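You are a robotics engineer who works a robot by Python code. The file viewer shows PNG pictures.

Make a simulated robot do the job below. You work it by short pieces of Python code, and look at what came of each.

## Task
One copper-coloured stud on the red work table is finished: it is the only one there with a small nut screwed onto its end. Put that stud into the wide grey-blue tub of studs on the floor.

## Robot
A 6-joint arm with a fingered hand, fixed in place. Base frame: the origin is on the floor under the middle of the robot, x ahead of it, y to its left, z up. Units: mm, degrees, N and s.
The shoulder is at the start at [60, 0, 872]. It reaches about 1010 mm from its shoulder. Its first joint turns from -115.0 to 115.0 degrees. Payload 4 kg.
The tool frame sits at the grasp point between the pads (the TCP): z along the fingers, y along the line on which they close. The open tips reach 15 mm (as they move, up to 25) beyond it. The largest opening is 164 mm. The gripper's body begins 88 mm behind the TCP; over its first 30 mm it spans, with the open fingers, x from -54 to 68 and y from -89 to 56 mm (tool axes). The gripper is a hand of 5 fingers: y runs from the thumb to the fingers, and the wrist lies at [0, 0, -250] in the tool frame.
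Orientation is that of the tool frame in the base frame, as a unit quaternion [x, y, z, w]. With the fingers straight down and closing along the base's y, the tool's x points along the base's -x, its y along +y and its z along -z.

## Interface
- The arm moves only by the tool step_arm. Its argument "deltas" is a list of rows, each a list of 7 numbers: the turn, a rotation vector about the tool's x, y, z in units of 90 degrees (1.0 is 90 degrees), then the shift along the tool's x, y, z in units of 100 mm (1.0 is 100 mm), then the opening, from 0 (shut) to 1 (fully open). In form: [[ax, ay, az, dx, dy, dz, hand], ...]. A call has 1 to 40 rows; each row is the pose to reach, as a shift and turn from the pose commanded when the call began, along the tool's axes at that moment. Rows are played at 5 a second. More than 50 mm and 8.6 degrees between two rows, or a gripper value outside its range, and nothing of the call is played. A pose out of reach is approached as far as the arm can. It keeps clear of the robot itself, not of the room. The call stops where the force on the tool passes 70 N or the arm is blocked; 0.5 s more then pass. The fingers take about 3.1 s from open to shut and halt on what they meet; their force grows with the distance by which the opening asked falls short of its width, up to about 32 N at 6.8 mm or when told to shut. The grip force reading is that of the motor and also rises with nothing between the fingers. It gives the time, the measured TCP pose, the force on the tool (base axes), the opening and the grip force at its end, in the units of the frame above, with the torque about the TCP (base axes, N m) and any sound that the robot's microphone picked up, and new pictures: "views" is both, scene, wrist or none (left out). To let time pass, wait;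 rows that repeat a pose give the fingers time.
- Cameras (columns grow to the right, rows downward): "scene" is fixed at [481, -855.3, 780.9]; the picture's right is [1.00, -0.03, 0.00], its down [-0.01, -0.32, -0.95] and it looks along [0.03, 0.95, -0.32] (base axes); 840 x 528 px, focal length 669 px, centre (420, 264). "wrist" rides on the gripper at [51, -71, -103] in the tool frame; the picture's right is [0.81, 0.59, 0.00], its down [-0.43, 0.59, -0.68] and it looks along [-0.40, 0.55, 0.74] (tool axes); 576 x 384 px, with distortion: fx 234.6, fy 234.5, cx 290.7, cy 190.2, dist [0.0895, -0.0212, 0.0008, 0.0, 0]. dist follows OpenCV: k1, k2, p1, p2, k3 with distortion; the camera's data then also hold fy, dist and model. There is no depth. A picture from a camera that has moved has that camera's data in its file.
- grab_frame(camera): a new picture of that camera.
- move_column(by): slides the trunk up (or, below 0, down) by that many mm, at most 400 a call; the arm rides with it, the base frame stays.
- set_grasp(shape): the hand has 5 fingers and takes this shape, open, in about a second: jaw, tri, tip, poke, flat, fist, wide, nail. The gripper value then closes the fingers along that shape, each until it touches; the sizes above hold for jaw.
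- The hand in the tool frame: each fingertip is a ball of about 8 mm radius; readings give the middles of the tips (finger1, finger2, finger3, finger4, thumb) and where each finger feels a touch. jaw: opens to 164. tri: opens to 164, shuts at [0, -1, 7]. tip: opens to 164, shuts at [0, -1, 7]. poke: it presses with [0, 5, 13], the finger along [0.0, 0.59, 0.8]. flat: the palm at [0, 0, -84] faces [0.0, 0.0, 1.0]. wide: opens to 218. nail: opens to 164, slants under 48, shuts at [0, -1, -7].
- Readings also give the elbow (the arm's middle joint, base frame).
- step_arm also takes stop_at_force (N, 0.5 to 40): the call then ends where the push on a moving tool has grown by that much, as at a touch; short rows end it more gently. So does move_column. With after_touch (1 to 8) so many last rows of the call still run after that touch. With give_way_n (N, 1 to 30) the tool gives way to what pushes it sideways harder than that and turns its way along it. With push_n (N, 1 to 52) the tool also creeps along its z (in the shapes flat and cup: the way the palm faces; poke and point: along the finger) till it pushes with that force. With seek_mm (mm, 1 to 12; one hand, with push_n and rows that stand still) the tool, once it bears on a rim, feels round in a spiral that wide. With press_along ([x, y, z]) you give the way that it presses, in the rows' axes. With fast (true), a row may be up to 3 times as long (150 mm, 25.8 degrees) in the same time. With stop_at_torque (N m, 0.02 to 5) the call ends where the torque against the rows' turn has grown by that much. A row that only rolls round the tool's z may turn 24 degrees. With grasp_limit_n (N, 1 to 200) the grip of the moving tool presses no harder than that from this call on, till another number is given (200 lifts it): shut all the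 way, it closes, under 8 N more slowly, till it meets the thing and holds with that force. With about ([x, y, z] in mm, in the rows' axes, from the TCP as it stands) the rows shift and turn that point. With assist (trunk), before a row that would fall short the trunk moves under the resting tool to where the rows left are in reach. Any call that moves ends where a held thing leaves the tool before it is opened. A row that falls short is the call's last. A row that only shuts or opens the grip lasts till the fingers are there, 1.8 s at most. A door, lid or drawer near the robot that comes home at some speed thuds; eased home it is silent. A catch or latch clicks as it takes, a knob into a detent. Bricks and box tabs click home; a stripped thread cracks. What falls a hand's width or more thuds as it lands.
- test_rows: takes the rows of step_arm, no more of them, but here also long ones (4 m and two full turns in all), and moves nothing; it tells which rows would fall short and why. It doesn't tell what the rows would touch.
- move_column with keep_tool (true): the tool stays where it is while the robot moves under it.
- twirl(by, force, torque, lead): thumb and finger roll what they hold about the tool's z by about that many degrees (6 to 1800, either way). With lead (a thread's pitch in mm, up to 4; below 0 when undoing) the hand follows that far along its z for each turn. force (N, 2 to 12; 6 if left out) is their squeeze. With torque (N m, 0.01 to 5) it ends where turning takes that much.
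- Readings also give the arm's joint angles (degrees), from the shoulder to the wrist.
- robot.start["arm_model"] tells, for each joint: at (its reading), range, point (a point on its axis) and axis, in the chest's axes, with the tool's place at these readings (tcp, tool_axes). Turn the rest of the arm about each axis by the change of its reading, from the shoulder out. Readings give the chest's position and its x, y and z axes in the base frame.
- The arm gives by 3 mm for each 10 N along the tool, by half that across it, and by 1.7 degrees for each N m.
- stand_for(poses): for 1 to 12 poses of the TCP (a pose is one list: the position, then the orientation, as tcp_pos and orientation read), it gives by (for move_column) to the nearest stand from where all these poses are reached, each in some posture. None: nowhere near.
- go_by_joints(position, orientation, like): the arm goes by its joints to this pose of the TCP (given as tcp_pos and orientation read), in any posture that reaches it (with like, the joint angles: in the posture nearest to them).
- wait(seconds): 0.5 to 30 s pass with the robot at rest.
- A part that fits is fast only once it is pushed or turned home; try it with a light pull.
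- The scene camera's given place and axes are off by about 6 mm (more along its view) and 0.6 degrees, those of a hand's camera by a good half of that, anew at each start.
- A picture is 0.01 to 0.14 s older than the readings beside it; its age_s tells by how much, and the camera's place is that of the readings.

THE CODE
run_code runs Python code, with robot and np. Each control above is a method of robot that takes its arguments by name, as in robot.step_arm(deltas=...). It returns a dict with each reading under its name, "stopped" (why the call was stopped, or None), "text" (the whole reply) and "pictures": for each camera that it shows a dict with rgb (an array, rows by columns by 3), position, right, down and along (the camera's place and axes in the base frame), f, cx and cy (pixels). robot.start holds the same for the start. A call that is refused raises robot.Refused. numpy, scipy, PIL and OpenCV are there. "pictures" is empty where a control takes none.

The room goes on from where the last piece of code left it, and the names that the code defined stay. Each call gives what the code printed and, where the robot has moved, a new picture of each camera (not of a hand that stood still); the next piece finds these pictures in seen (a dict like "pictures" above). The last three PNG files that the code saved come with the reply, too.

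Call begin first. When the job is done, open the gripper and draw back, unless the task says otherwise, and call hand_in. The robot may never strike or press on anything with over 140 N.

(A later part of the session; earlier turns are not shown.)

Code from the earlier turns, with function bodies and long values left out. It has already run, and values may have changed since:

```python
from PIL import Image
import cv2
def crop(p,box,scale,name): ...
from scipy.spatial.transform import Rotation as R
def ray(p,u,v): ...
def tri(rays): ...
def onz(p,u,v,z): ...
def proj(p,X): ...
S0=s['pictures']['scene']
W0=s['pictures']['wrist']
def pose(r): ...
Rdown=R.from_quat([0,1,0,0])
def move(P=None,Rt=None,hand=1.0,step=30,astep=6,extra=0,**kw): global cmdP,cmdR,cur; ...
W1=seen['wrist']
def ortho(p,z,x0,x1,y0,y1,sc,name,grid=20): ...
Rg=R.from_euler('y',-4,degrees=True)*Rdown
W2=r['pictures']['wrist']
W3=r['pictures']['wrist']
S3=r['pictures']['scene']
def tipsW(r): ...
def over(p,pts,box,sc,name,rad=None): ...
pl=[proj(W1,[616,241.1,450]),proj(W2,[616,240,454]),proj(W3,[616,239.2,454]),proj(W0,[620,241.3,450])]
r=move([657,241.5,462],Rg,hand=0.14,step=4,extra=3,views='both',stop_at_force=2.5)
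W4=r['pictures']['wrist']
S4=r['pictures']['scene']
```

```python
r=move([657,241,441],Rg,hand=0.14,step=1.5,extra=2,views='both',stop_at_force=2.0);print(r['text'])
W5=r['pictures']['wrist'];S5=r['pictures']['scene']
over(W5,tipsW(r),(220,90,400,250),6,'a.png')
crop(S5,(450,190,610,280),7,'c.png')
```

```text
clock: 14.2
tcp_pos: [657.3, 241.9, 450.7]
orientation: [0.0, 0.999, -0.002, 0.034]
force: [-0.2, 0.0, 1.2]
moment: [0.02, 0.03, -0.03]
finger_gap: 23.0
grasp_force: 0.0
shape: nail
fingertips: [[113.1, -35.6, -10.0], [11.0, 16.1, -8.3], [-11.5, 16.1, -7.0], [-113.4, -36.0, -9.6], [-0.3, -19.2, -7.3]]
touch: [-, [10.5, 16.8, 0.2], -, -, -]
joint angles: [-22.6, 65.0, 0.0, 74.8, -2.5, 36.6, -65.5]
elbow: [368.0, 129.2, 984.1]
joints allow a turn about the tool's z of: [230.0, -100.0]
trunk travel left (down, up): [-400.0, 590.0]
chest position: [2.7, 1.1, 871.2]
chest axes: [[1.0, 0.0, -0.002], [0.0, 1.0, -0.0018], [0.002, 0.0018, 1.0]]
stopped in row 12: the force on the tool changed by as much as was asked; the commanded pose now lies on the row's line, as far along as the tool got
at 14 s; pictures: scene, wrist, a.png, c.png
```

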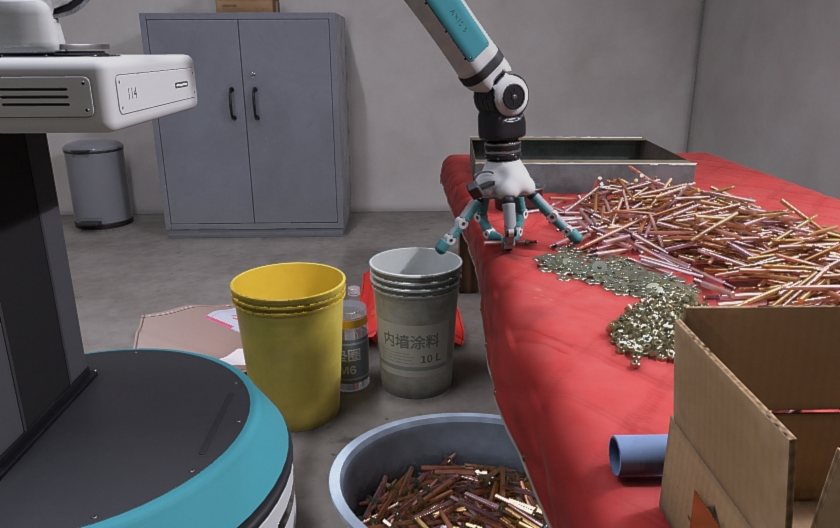

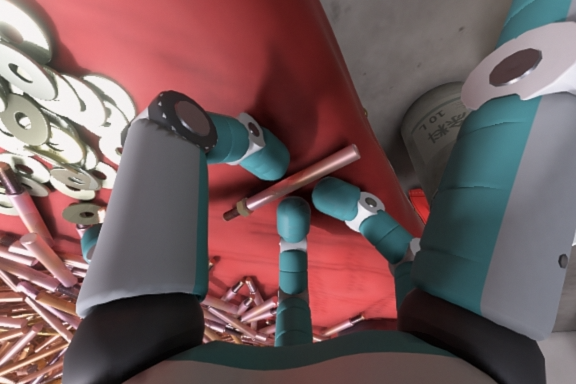

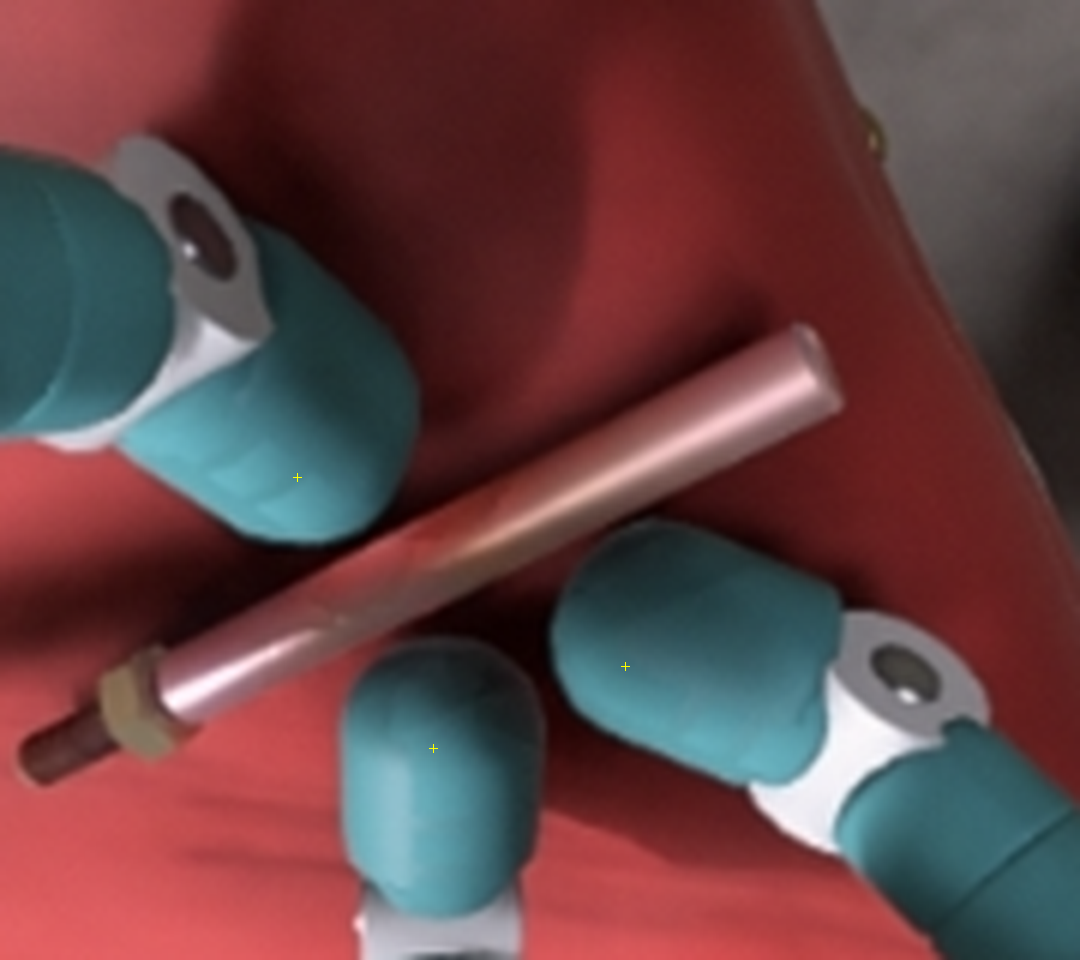

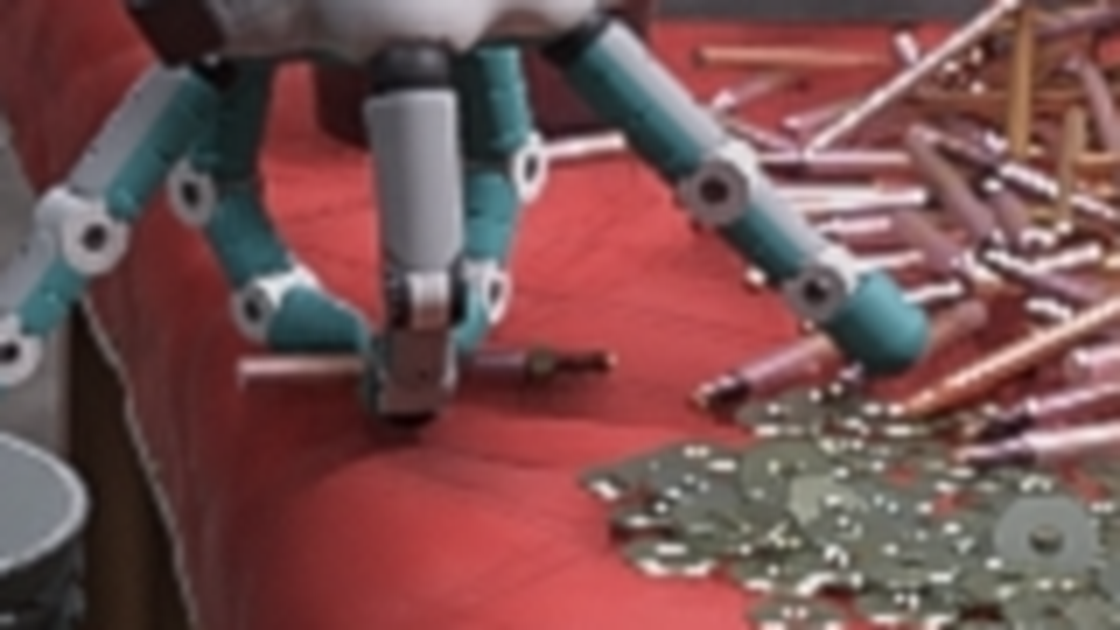

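```python
r=robot.step_arm(deltas=[[0,0,0,0,0,0,0.14]]*4,push_n=3);print(r['text'])
r=robot.step_arm(deltas=[[0,0,0,0,0,0,0.0]]*8,push_n=3,grasp_limit_n=5,views='both');print(r['text'])
cur=r;cmdP,cmdR=pose(r)
W6=r['pictures']['wrist'];S6=r['pictures']['scene']
over(W6,tipsW(r),(220,90,400,250),6,'a.png')
crop(S6,(450,190,610,280),7,'c.png')
```

```text
clock: 15.1
tcp_pos: [657.3, 241.7, 450.3]
orientation: [0.0, 0.999, -0.001, 0.034]
force: [1.3, 0.7, 3.2]
mean force: [-0.43, 0.36, 2.26]
moment: [0.07, 0.04, 0.01]
finger_gap: 23.2
grasp_force: 0.0
shape: nail
fingertips: [[113.1, -35.6, -10.0], [11.0, 16.1, -8.3], [-11.5, 16.1, -7.0], [-113.4, -36.0, -9.6], [-0.3, -19.2, -7.3]]
touch: [-, [12.1, 17.0, 0.4], -, -, -]
joint angles: [-22.5, 65.1, 0.0, 74.6, -2.4, 36.6, -65.6]
elbow: [373.6, 127.8, 983.9]
joints allow a turn about the tool's z of: [230.0, -100.0]
trunk travel left (down, up): [-400.0, 590.0]
chest position: [2.6, 1.0, 871.2]
chest axes: [[1.0, 0.0, -0.0018], [0.0, 1.0, -0.0018], [0.0018, 0.0018, 1.0]]
clock: 17.3
tcp_pos: [657.4, 241.6, 449.9]
orientation: [0.001, 0.999, -0.001, 0.038]
force: [0.7, -0.2, 3.3]
mean force: [0.24, 0.13, 2.86]
moment: [-0.09, -0.23, 0.02]
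finger_gap: 6.1
grasp_force: 6.1
shape: nail
fingertips: [[97.3, -31.7, 1.8], [6.9, 9.0, -8.0], [-6.8, 8.6, -7.9], [-100.9, -33.4, -0.3], [-0.2, -9.8, -7.9]]
touch: [-, [5.4, 6.2, -5.9], [-3.8, 4.9, -6.6], [-100.7, -33.1, 5.3], [0.5, -4.3, -6.1]]
joint angles: [-22.6, 65.0, 0.0, 74.9, -3.0, 36.1, -64.9]
elbow: [371.6, 129.0, 988.8]
joints allow a turn about the tool's z of: [230.0, -100.0]
trunk travel left (down, up): [-400.0, 590.0]
chest position: [2.5, 1.0, 871.2]
chest axes: [[1.0, 0.0, -0.0017], [0.0, 1.0, -0.0017], [0.0017, 0.0017, 1.0]]
at 17 s; pictures: scene, wrist, a.png, c.png
```

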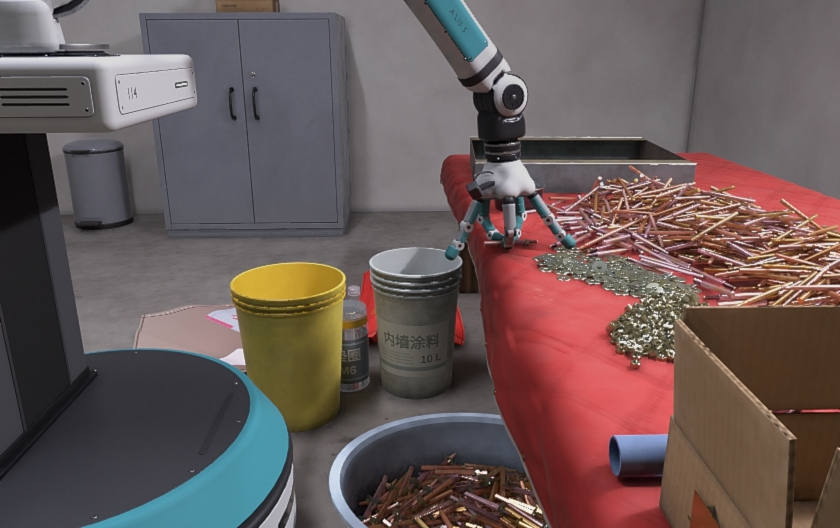

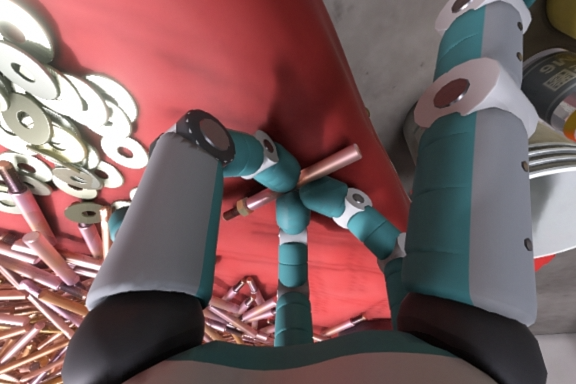

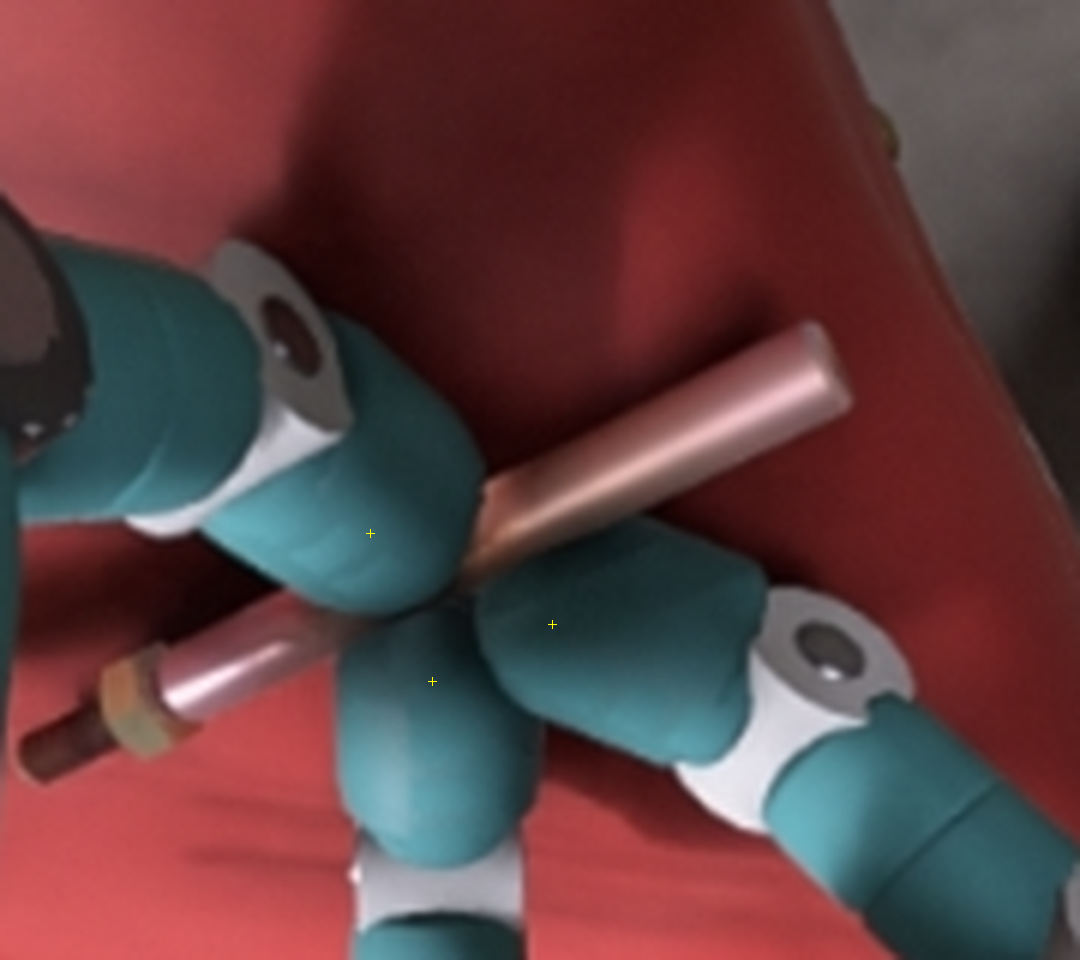

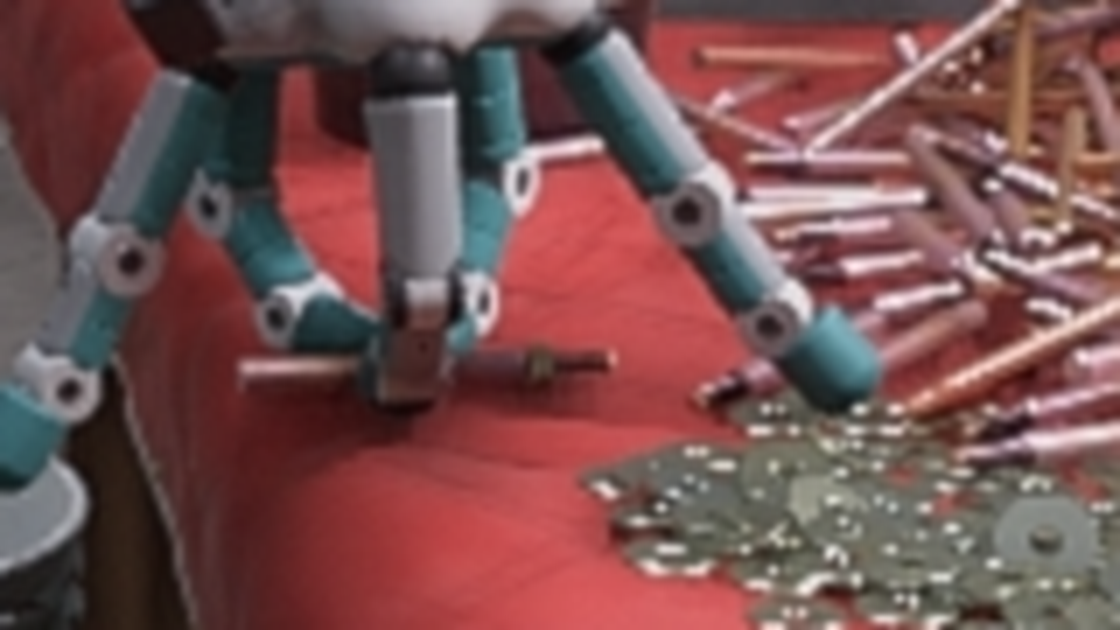

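```python
r=move(cmdP+[0,0,48],None,hand=0.0,step=6,extra=2,views='both');print(r['text'])
W7=r['pictures']['wrist'];S7=r['pictures']['scene']
over(W7,tipsW(r),(220,90,400,250),6,'a.png')
crop(S7,(450,190,610,280),7,'c.png')
crop(S0,(450,190,610,280),7,'b.png')
```

```text
clock: 20.5
tcp_pos: [657.1, 240.5, 497.0]
orientation: [0.0, 0.999, -0.001, 0.034]
force: [0.1, -0.1, -0.5]
mean force: [-0.21, -0.18, -0.16]
moment: [0.02, 0.0, 0.01]
finger_gap: 5.6
grasp_force: 4.9
shape: nail
fingertips: [[97.3, -31.7, 1.8], [6.9, 9.0, -8.0], [-7.7, 9.0, -6.4], [-97.9, -32.3, 0.4], [-0.2, -9.8, -7.9]]
touch: [-, -, -, -, [0.7, -4.3, -5.4]]
joint angles: [-22.5, 59.4, 0.0, 77.8, -2.4, 39.2, -65.6]
elbow: [358.9, 123.8, 1018.9]
joints allow a turn about the tool's z of: [230.0, -100.0]
trunk travel left (down, up): [-400.0, 590.0]
chest position: [2.8, 1.1, 871.2]
chest axes: [[1.0, 0.0, -0.0021], [0.0, 1.0, -0.0018], [0.0021, 0.0018, 1.0]]
at 21 s; pictures: scene, wrist, a.png, c.png, b.png
```

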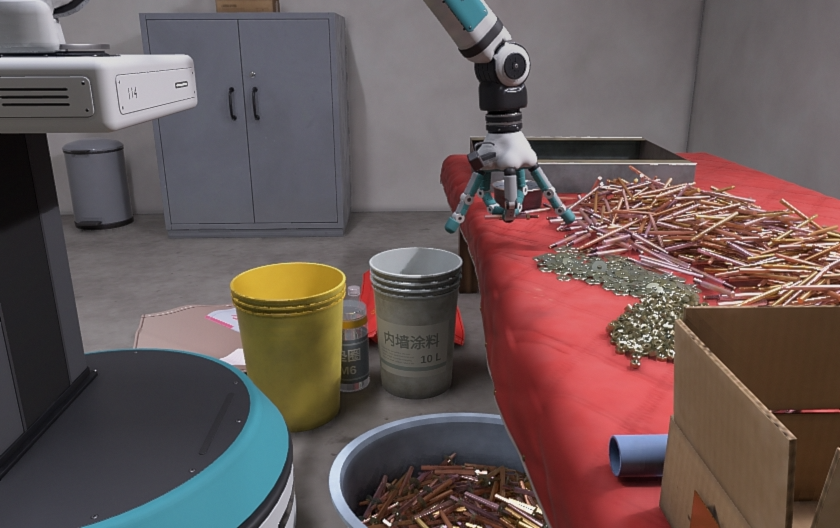

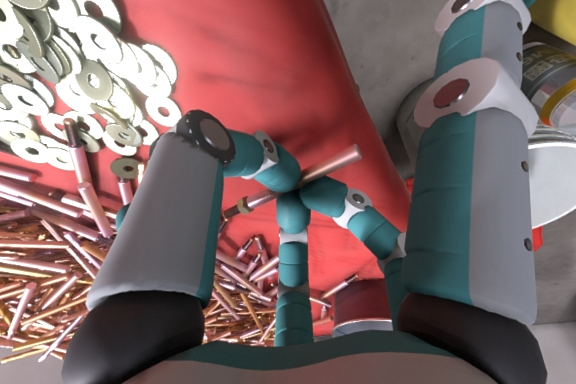

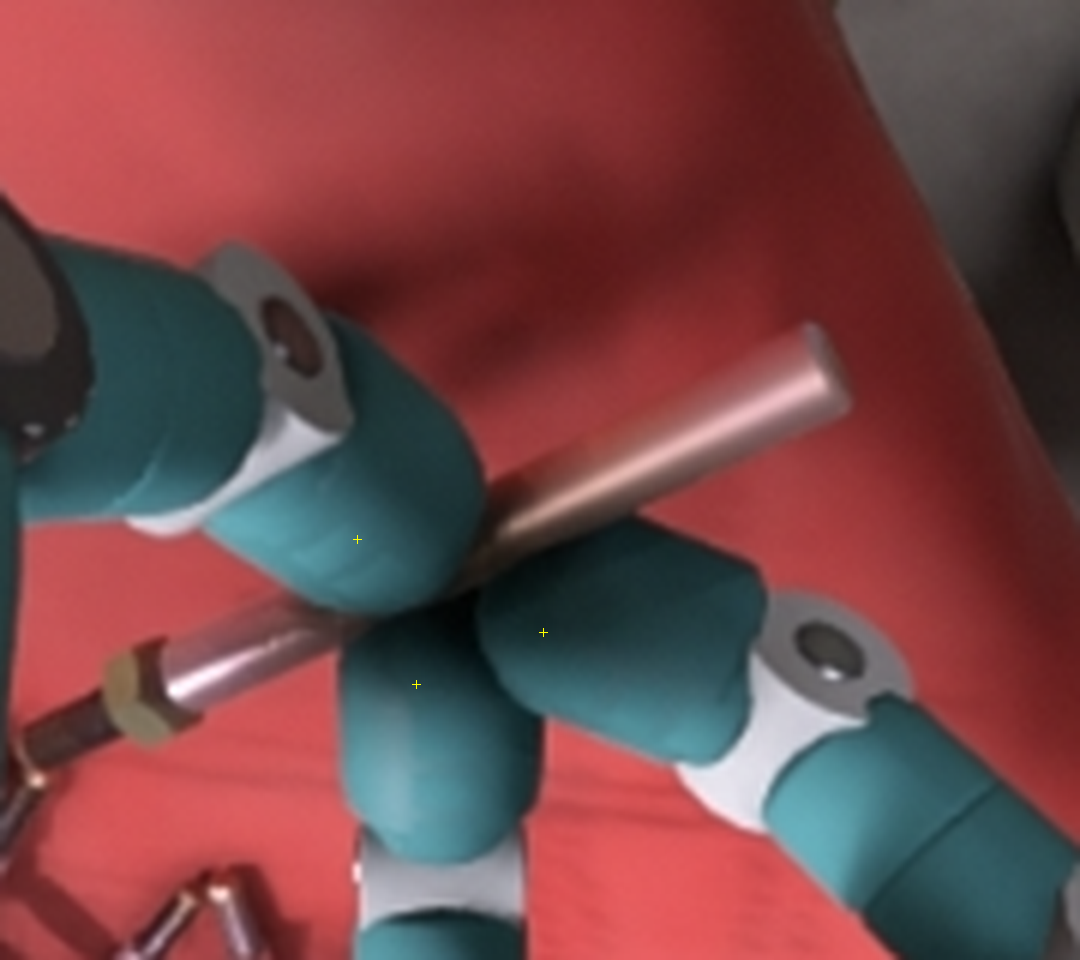

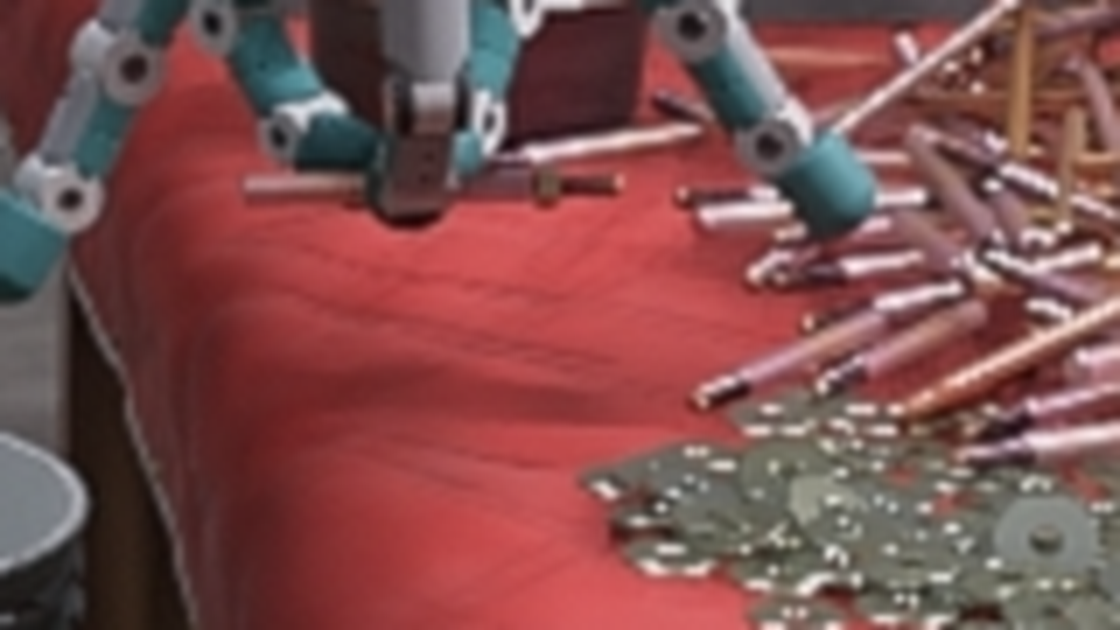

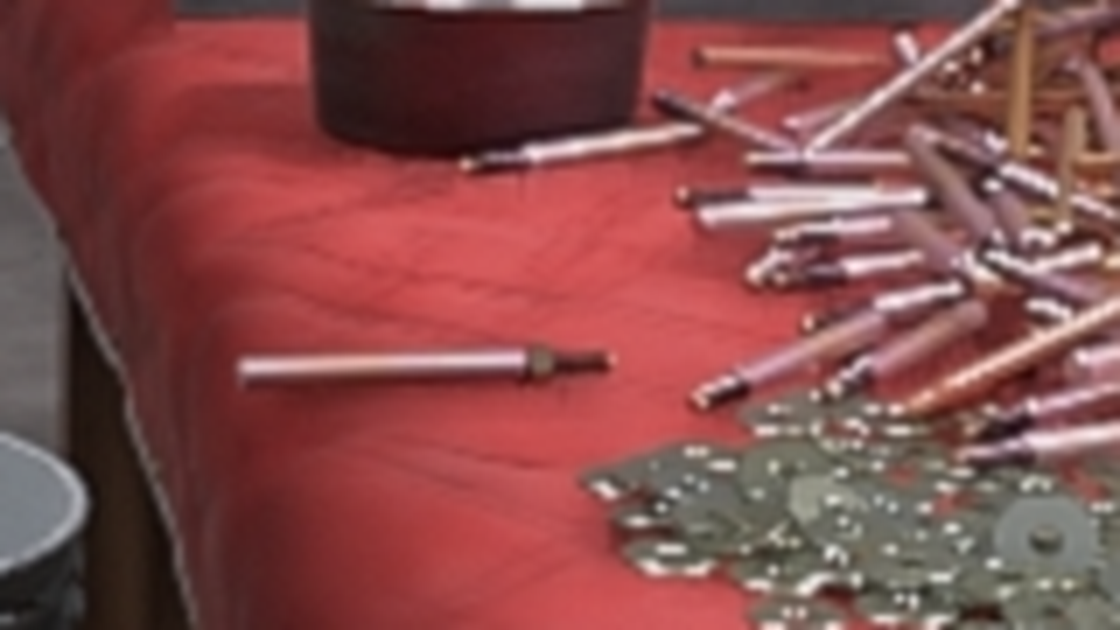

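```python
r=move([657,240,550],Rdown,hand=0.0,step=10,astep=2)
Rt=R.from_euler('z',-90,degrees=True)*Rdown
r=move([480,0,550],Rt,hand=0.0,step=12,astep=3,extra=2,views='both');print(r['text'])
W8=r['pictures']['wrist'];S8=r['pictures']['scene']
ortho(W8,155,250,850,-300,300,1.7,'a.png',grid=50)
ortho(S8,155,250,850,-300,300,1.7,'b.png',grid=50)
ortho(W0,155,250,850,-300,300,1.7,'c.png',grid=50)
```

```text
clock: 28.6
tcp_pos: [479.5, -1.4, 550.0]
orientation: [0.706, 0.708, -0.002, -0.004]
force: [-1.0, -0.8, -0.2]
mean force: [0.14, 0.18, -0.26]
moment: [-0.04, 0.01, 0.0]
finger_gap: 5.6
grasp_force: 5.2
shape: nail
fingertips: [[97.3, -31.7, 1.8], [6.9, 9.0, -8.0], [-7.7, 9.0, -6.4], [-97.9, -32.3, 0.4], [-0.2, -9.8, -7.9]]
touch: [-, -, -, -, [0.7, -4.0, -4.8]]
joint angles: [0.4, 31.4, 0.0, 124.0, 0.5, 24.9, -1.0]
elbow: [276.9, -2.8, 1152.9]
joints allow a turn about the tool's z of: [170.0, -170.0]
trunk travel left (down, up): [-400.0, 590.0]
chest position: [1.2, 0.8, 872.2]
chest axes: [[1.0, 0.0, -0.0014], [0.0, 1.0, -0.0008], [0.0014, 0.0008, 1.0]]
at 29 s; pictures: scene, wrist, a.png, b.png, c.png
```

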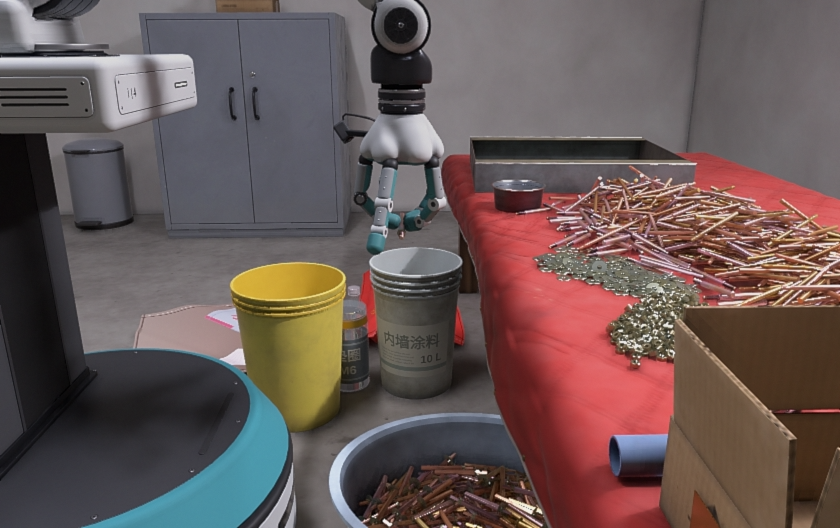

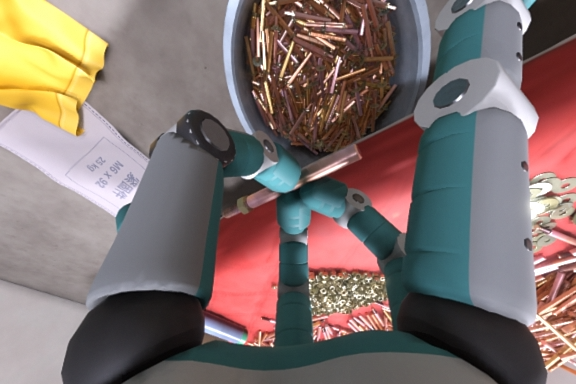

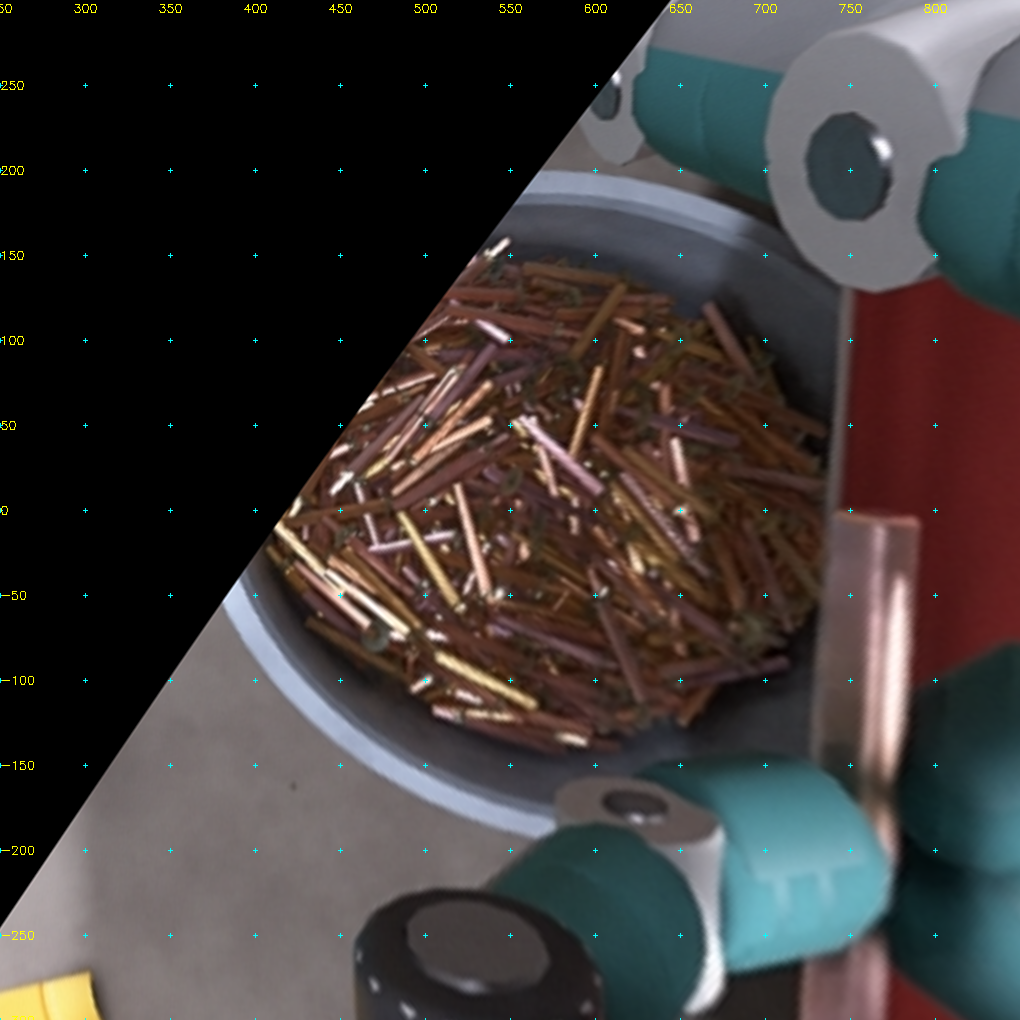

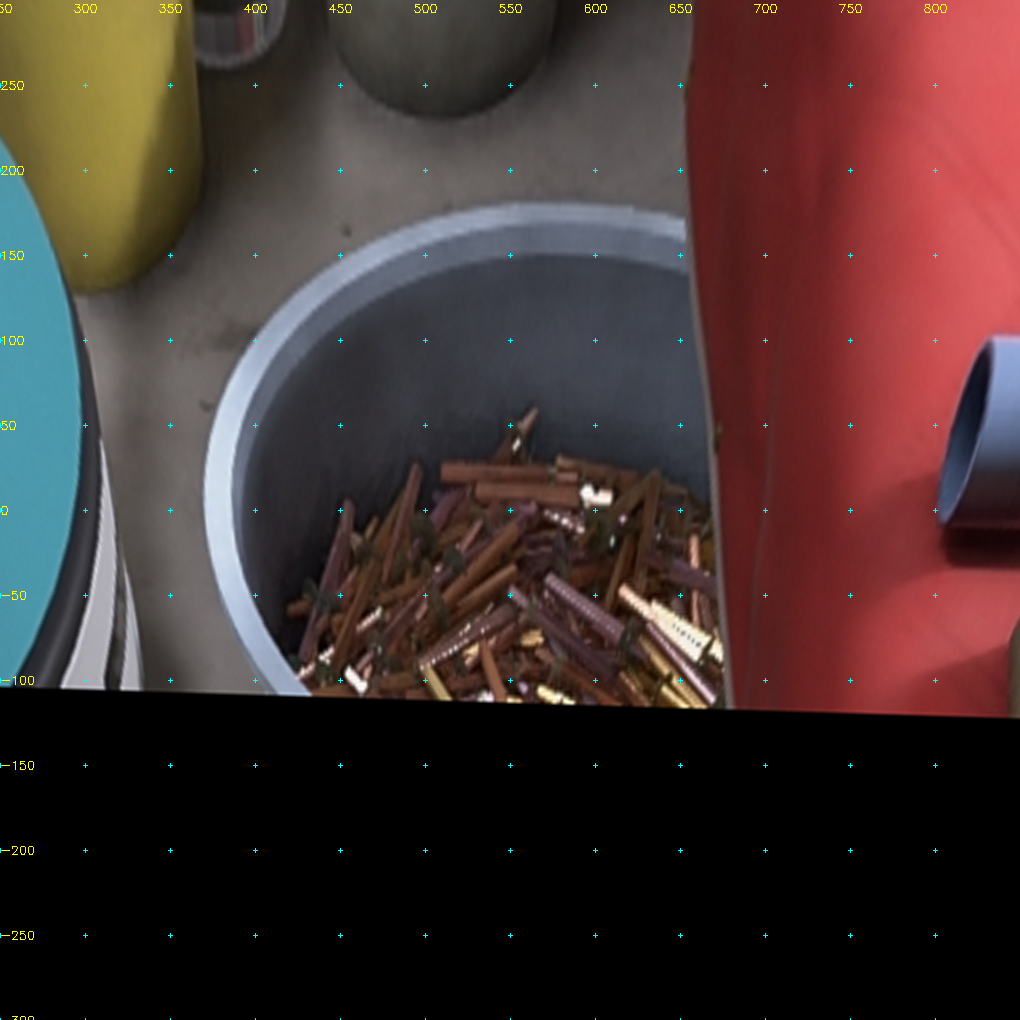

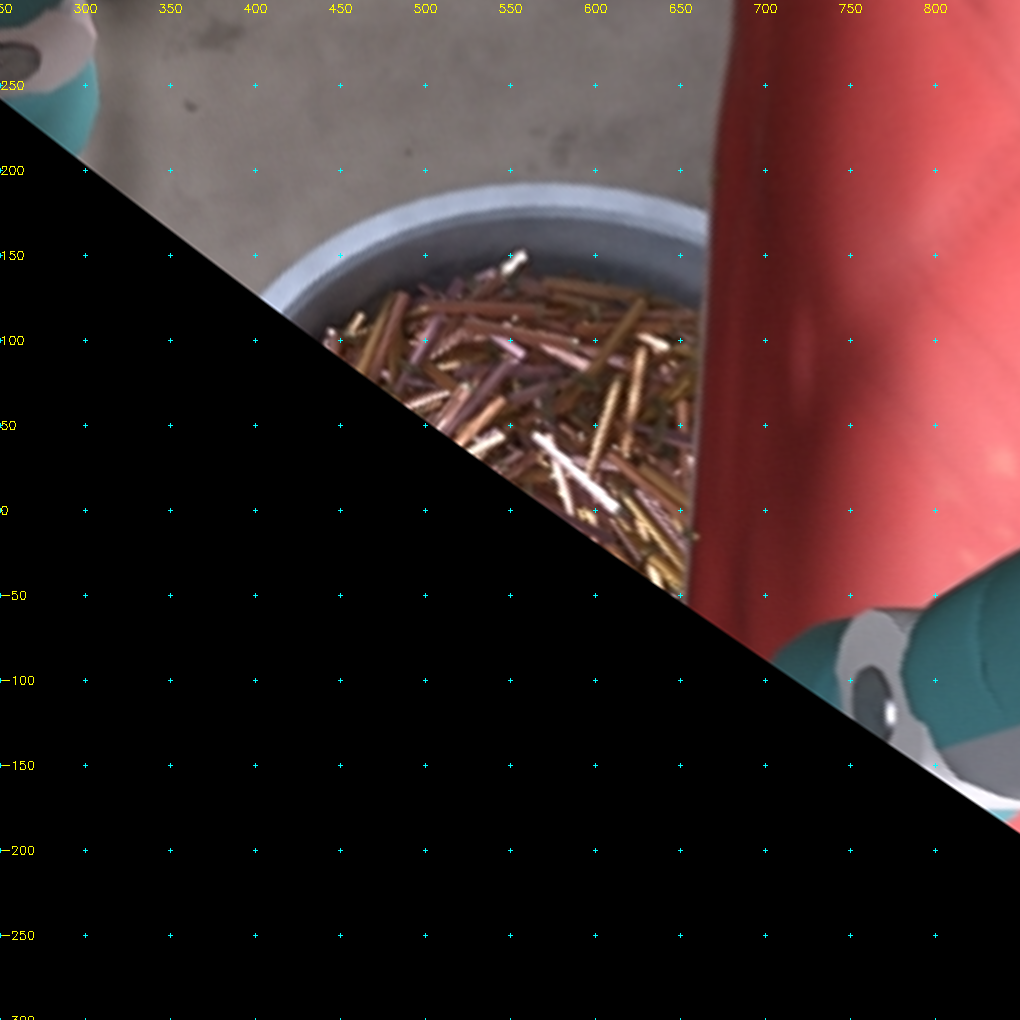

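```python
for a,b in [((555,52),(565,43)),((548,159),(558,150)),((603,10),(612,0)),((602,83),(615,77))]:
    print(tri([ray(W8,*proj(W8,[*a,155])),ray(W0,*proj(W0,[*b,155]))]))
print(tri([ray(W8,*proj(W8,[548,159,155])),ray(S8,*proj(S8,[565,60,155]))]))
print(tri([ray(W8,*proj(W8,[555,52,155])),ray(S8,*proj(S8,[573,-39,155]))]))
print(tri([ray(W8,*proj(W8,[603,10,155])),ray(S8,*proj(S8,[625,-78,155]))]))
rows=[]
for z in (500,400,300,200,150,100):
    d=cmdR.inv().apply(np.array([500,0,z])-cmdP);rows.append([0,0,0]+[float(x) for x in d/100]+[0])
print(robot.test_rows(deltas=rows)['text'])
```

```text
(array([577.38,  49.87,  75.38]), [np.float64(2.652907949214712), np.float64(2.6529079492147254)])
(array([568.14, 170.92,  81.14]), [np.float64(4.178547296080841), np.float64(4.178547296080748)])
(array([627.75,   1.9 ,  88.3 ]), [np.float64(3.026474929813518), np.float64(3.026474929813432)])
(array([634.33,  87.44,  70.39]), [np.float64(1.2601445237183164), np.float64(1.260144523718384)])
(array([573.29, 177.22,  74.  ]), [np.float64(2.6395970697670403), np.float64(2.6395970697672384)])
(array([579.82,  52.74,  83.41]), [np.float64(3.7478673434203467), np.float64(3.7478673434200305)])
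(array([635.53,   4.96,  85.95]), [np.float64(5.339056512101006), np.float64(5.339056512100928)])
every row is in reach
fingertips at the last pose, as now bent (base frame): [[466.0, 98.0, 98.0], [507.0, 8.0, 107.0], [507.0, -6.0, 106.0], [466.0, -97.0, 98.0], [488.0, 1.0, 107.0]]
at 29 s; pictures: scene, wrist
```

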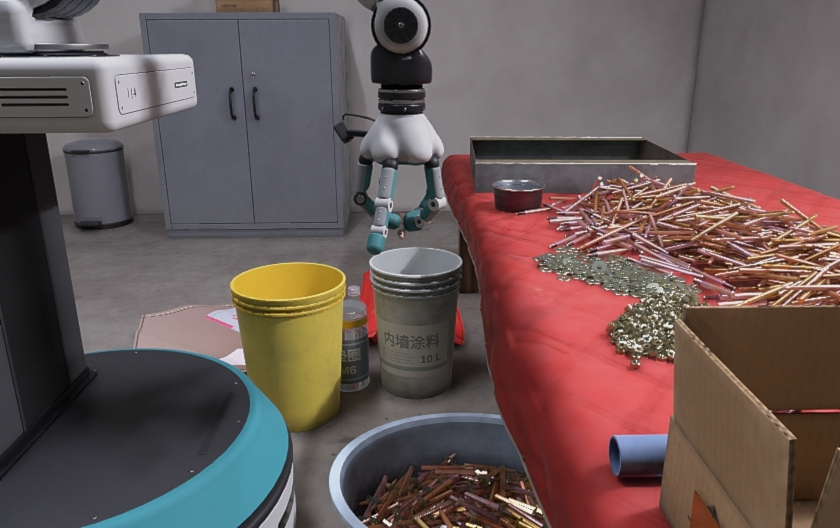

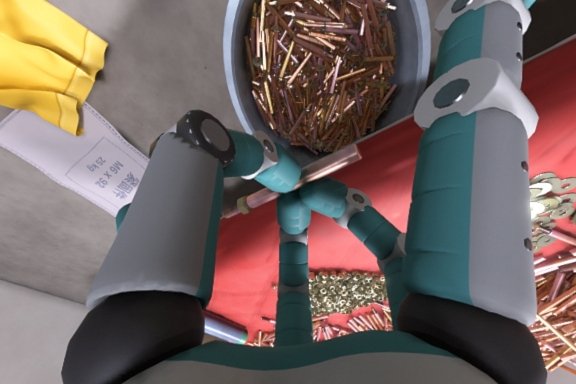

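```python
r=move([510,2,520],Rt,hand=0.0,step=10)
r=move([510,2,230],Rt,hand=0.0,step=12,extra=2,views='both',stop_at_force=6);print(r['text'])
W9=r['pictures']['wrist'];S9=r['pictures']['scene']
ortho(W9,80,350,800,-220,220,2.2,'a.png',grid=50)
ortho(W8,80,350,800,-220,220,2.2,'b.png',grid=50)
```

```text
clock: 42.1
tcp_pos: [506.7, 2.8, 227.8]
orientation: [0.706, 0.709, -0.003, -0.004]
force: [0.3, -0.7, -0.5]
mean force: [0.06, 0.05, -0.4]
moment: [0.0, 0.03, -0.01]
finger_gap: 5.6
grasp_force: 5.4
shape: nail
fingertips: [[97.3, -31.7, 1.8], [6.9, 9.0, -8.0], [-7.7, 9.0, -6.4], [-97.9, -32.3, 0.4], [-0.2, -9.8, -7.9]]
touch: [-, -, -, -, [0.1, -3.9, -5.2]]
joint angles: [-0.1, 83.1, 0.0, 89.1, 1.2, 8.3, -1.3]
elbow: [416.3, 0.2, 875.4]
joints allow a turn about the tool's z of: [170.0, -170.0]
trunk travel left (down, up): [-400.0, 590.0]
chest position: [1.7, 0.8, 872.2]
chest axes: [[1.0, 0.0, -0.0019], [0.0, 1.0, -0.0008], [0.0019, 0.0008, 1.0]]
at 42 s; pictures: scene, wrist, a.png, b.png
```

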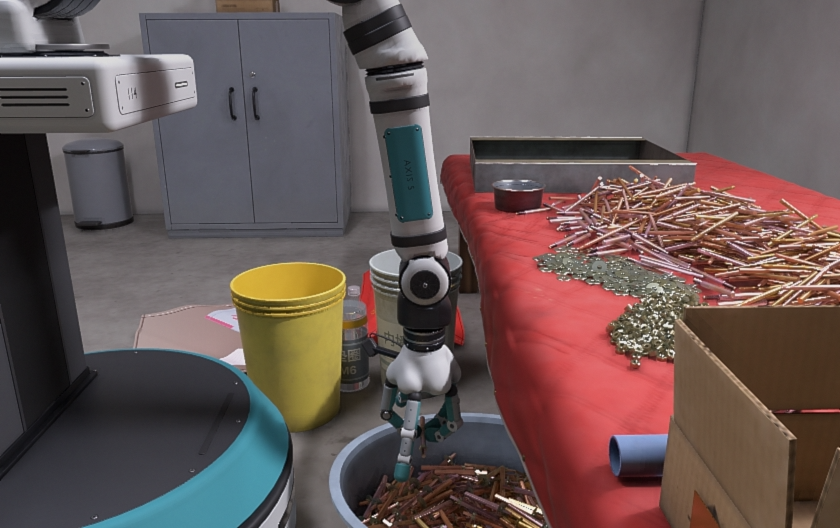

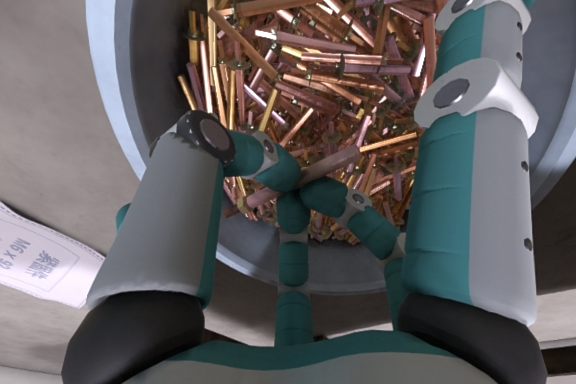

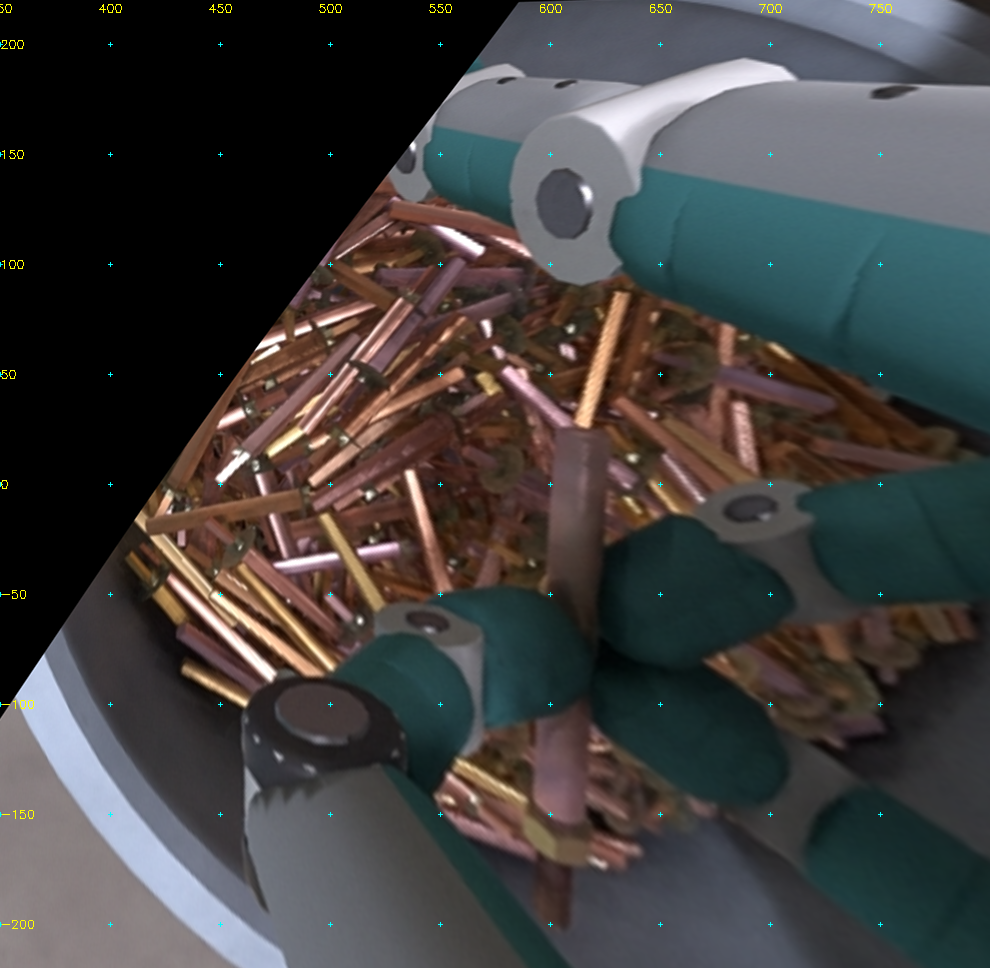

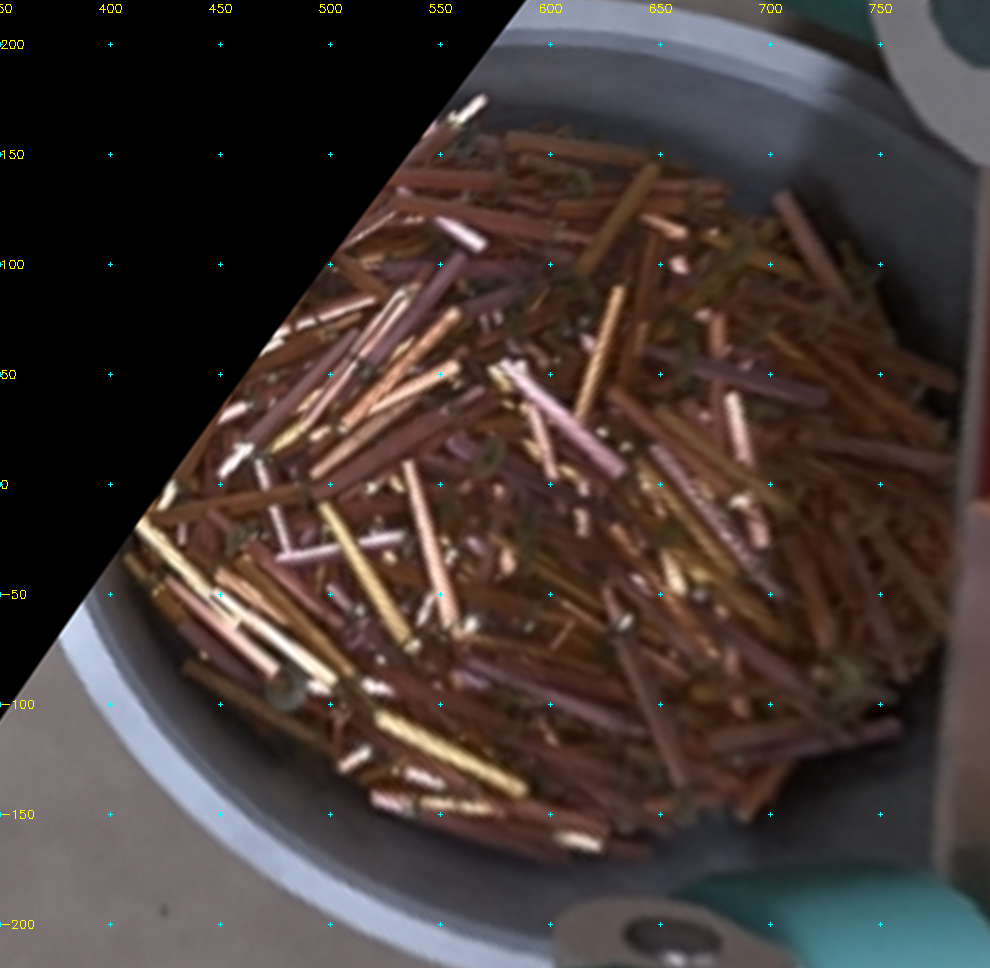

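```python
r=move(cmdP+[12,0,0],Rt,hand=0.0,step=6,extra=1,stop_at_force=5)
r=robot.move_column(by=-112,stop_at_force=3);print(r['text'])
cur=r;cmdP,cmdR=pose(r)
```

```text
clock: 50.4
tcp_pos: [519.8, 2.1, 116.6]
orientation: [0.706, 0.709, -0.003, -0.004]
force: [-0.5, -0.1, 0.0]
moment: [0.03, 0.01, -0.01]
finger_gap: 5.6
grasp_force: 5.4
shape: nail
fingertips: [[97.3, -31.7, 1.8], [6.9, 9.0, -8.0], [-7.7, 9.0, -6.4], [-97.9, -32.3, 0.4], [-0.2, -9.8, -7.9]]
touch: [-, -, -, -, [-0.1, -4.2, -5.2]]
joint angles: [-0.2, 84.0, 0.0, 86.3, 1.0, 10.2, -1.0]
elbow: [414.2, -0.6, 762.0]
trunk travel left (down, up): [-288.0, 702.0]
chest position: [0.3, 0.0, 761.9]
chest axes: [[1.0, 0.0, -0.0019], [0.0, 1.0, -0.0008], [0.0019, 0.0008, 1.0]]
at 50 s; pictures: scene, wrist
```

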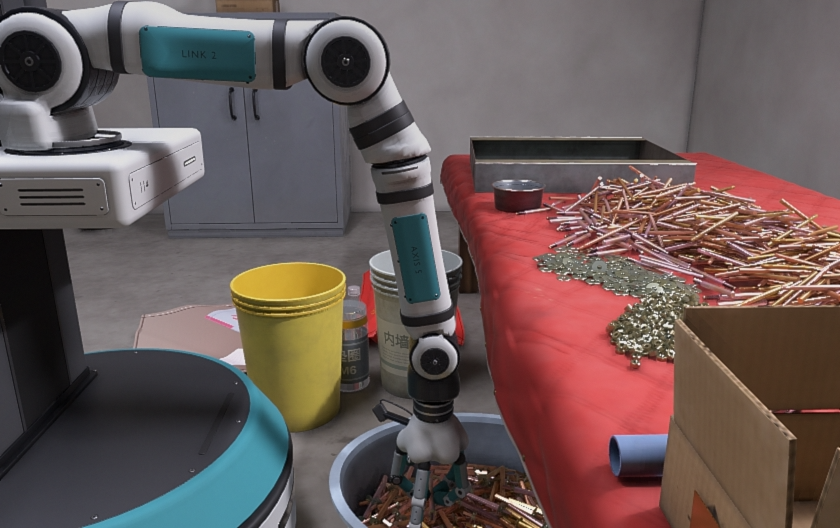

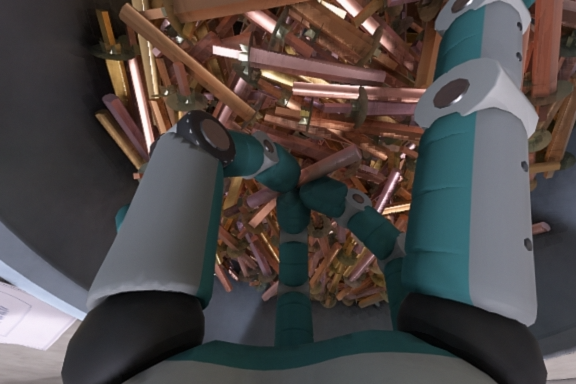

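```python
r=move(cmdP+[0,0,-36],None,hand=0.0,step=1.5,extra=1,stop_at_force=1.5,views='both');print(r['text'])
crop(r['pictures']['wrist'],(200,90,420,270),5,'a.png')
```

```text
clock: 54.2
tcp_pos: [519.9, 2.1, 94.6]
orientation: [0.706, 0.709, -0.003, -0.004]
force: [-0.3, -0.5, -0.8]
moment: [-0.01, -0.02, 0.02]
finger_gap: 5.5
grasp_force: 5.2
shape: nail
fingertips: [[97.3, -31.7, 1.8], [6.9, 9.0, -8.0], [-7.7, 9.0, -6.4], [-97.9, -32.3, 0.4], [-0.2, -9.8, -7.9]]
touch: [-, -, -, -, [0.4, -3.6, -4.9]]
joint angles: [-0.2, 87.6, 0.0, 82.5, 0.9, 10.4, -0.9]
elbow: [413.7, 0.9, 740.0]
joints allow a turn about the tool's z of: [170.0, -170.0]
trunk travel left (down, up): [-291.0, 699.0]
chest position: [0.3, 0.0, 761.8]
chest axes: [[1.0, 0.0, -0.0019], [0.0, 1.0, -0.0008], [0.0019, 0.0008, 1.0]]
stopped in row 16: the force on the tool changed by as much as was asked; the commanded pose now lies on the row's line, as far along as the tool got
at 54 s; pictures: scene, wrist, a.png
```

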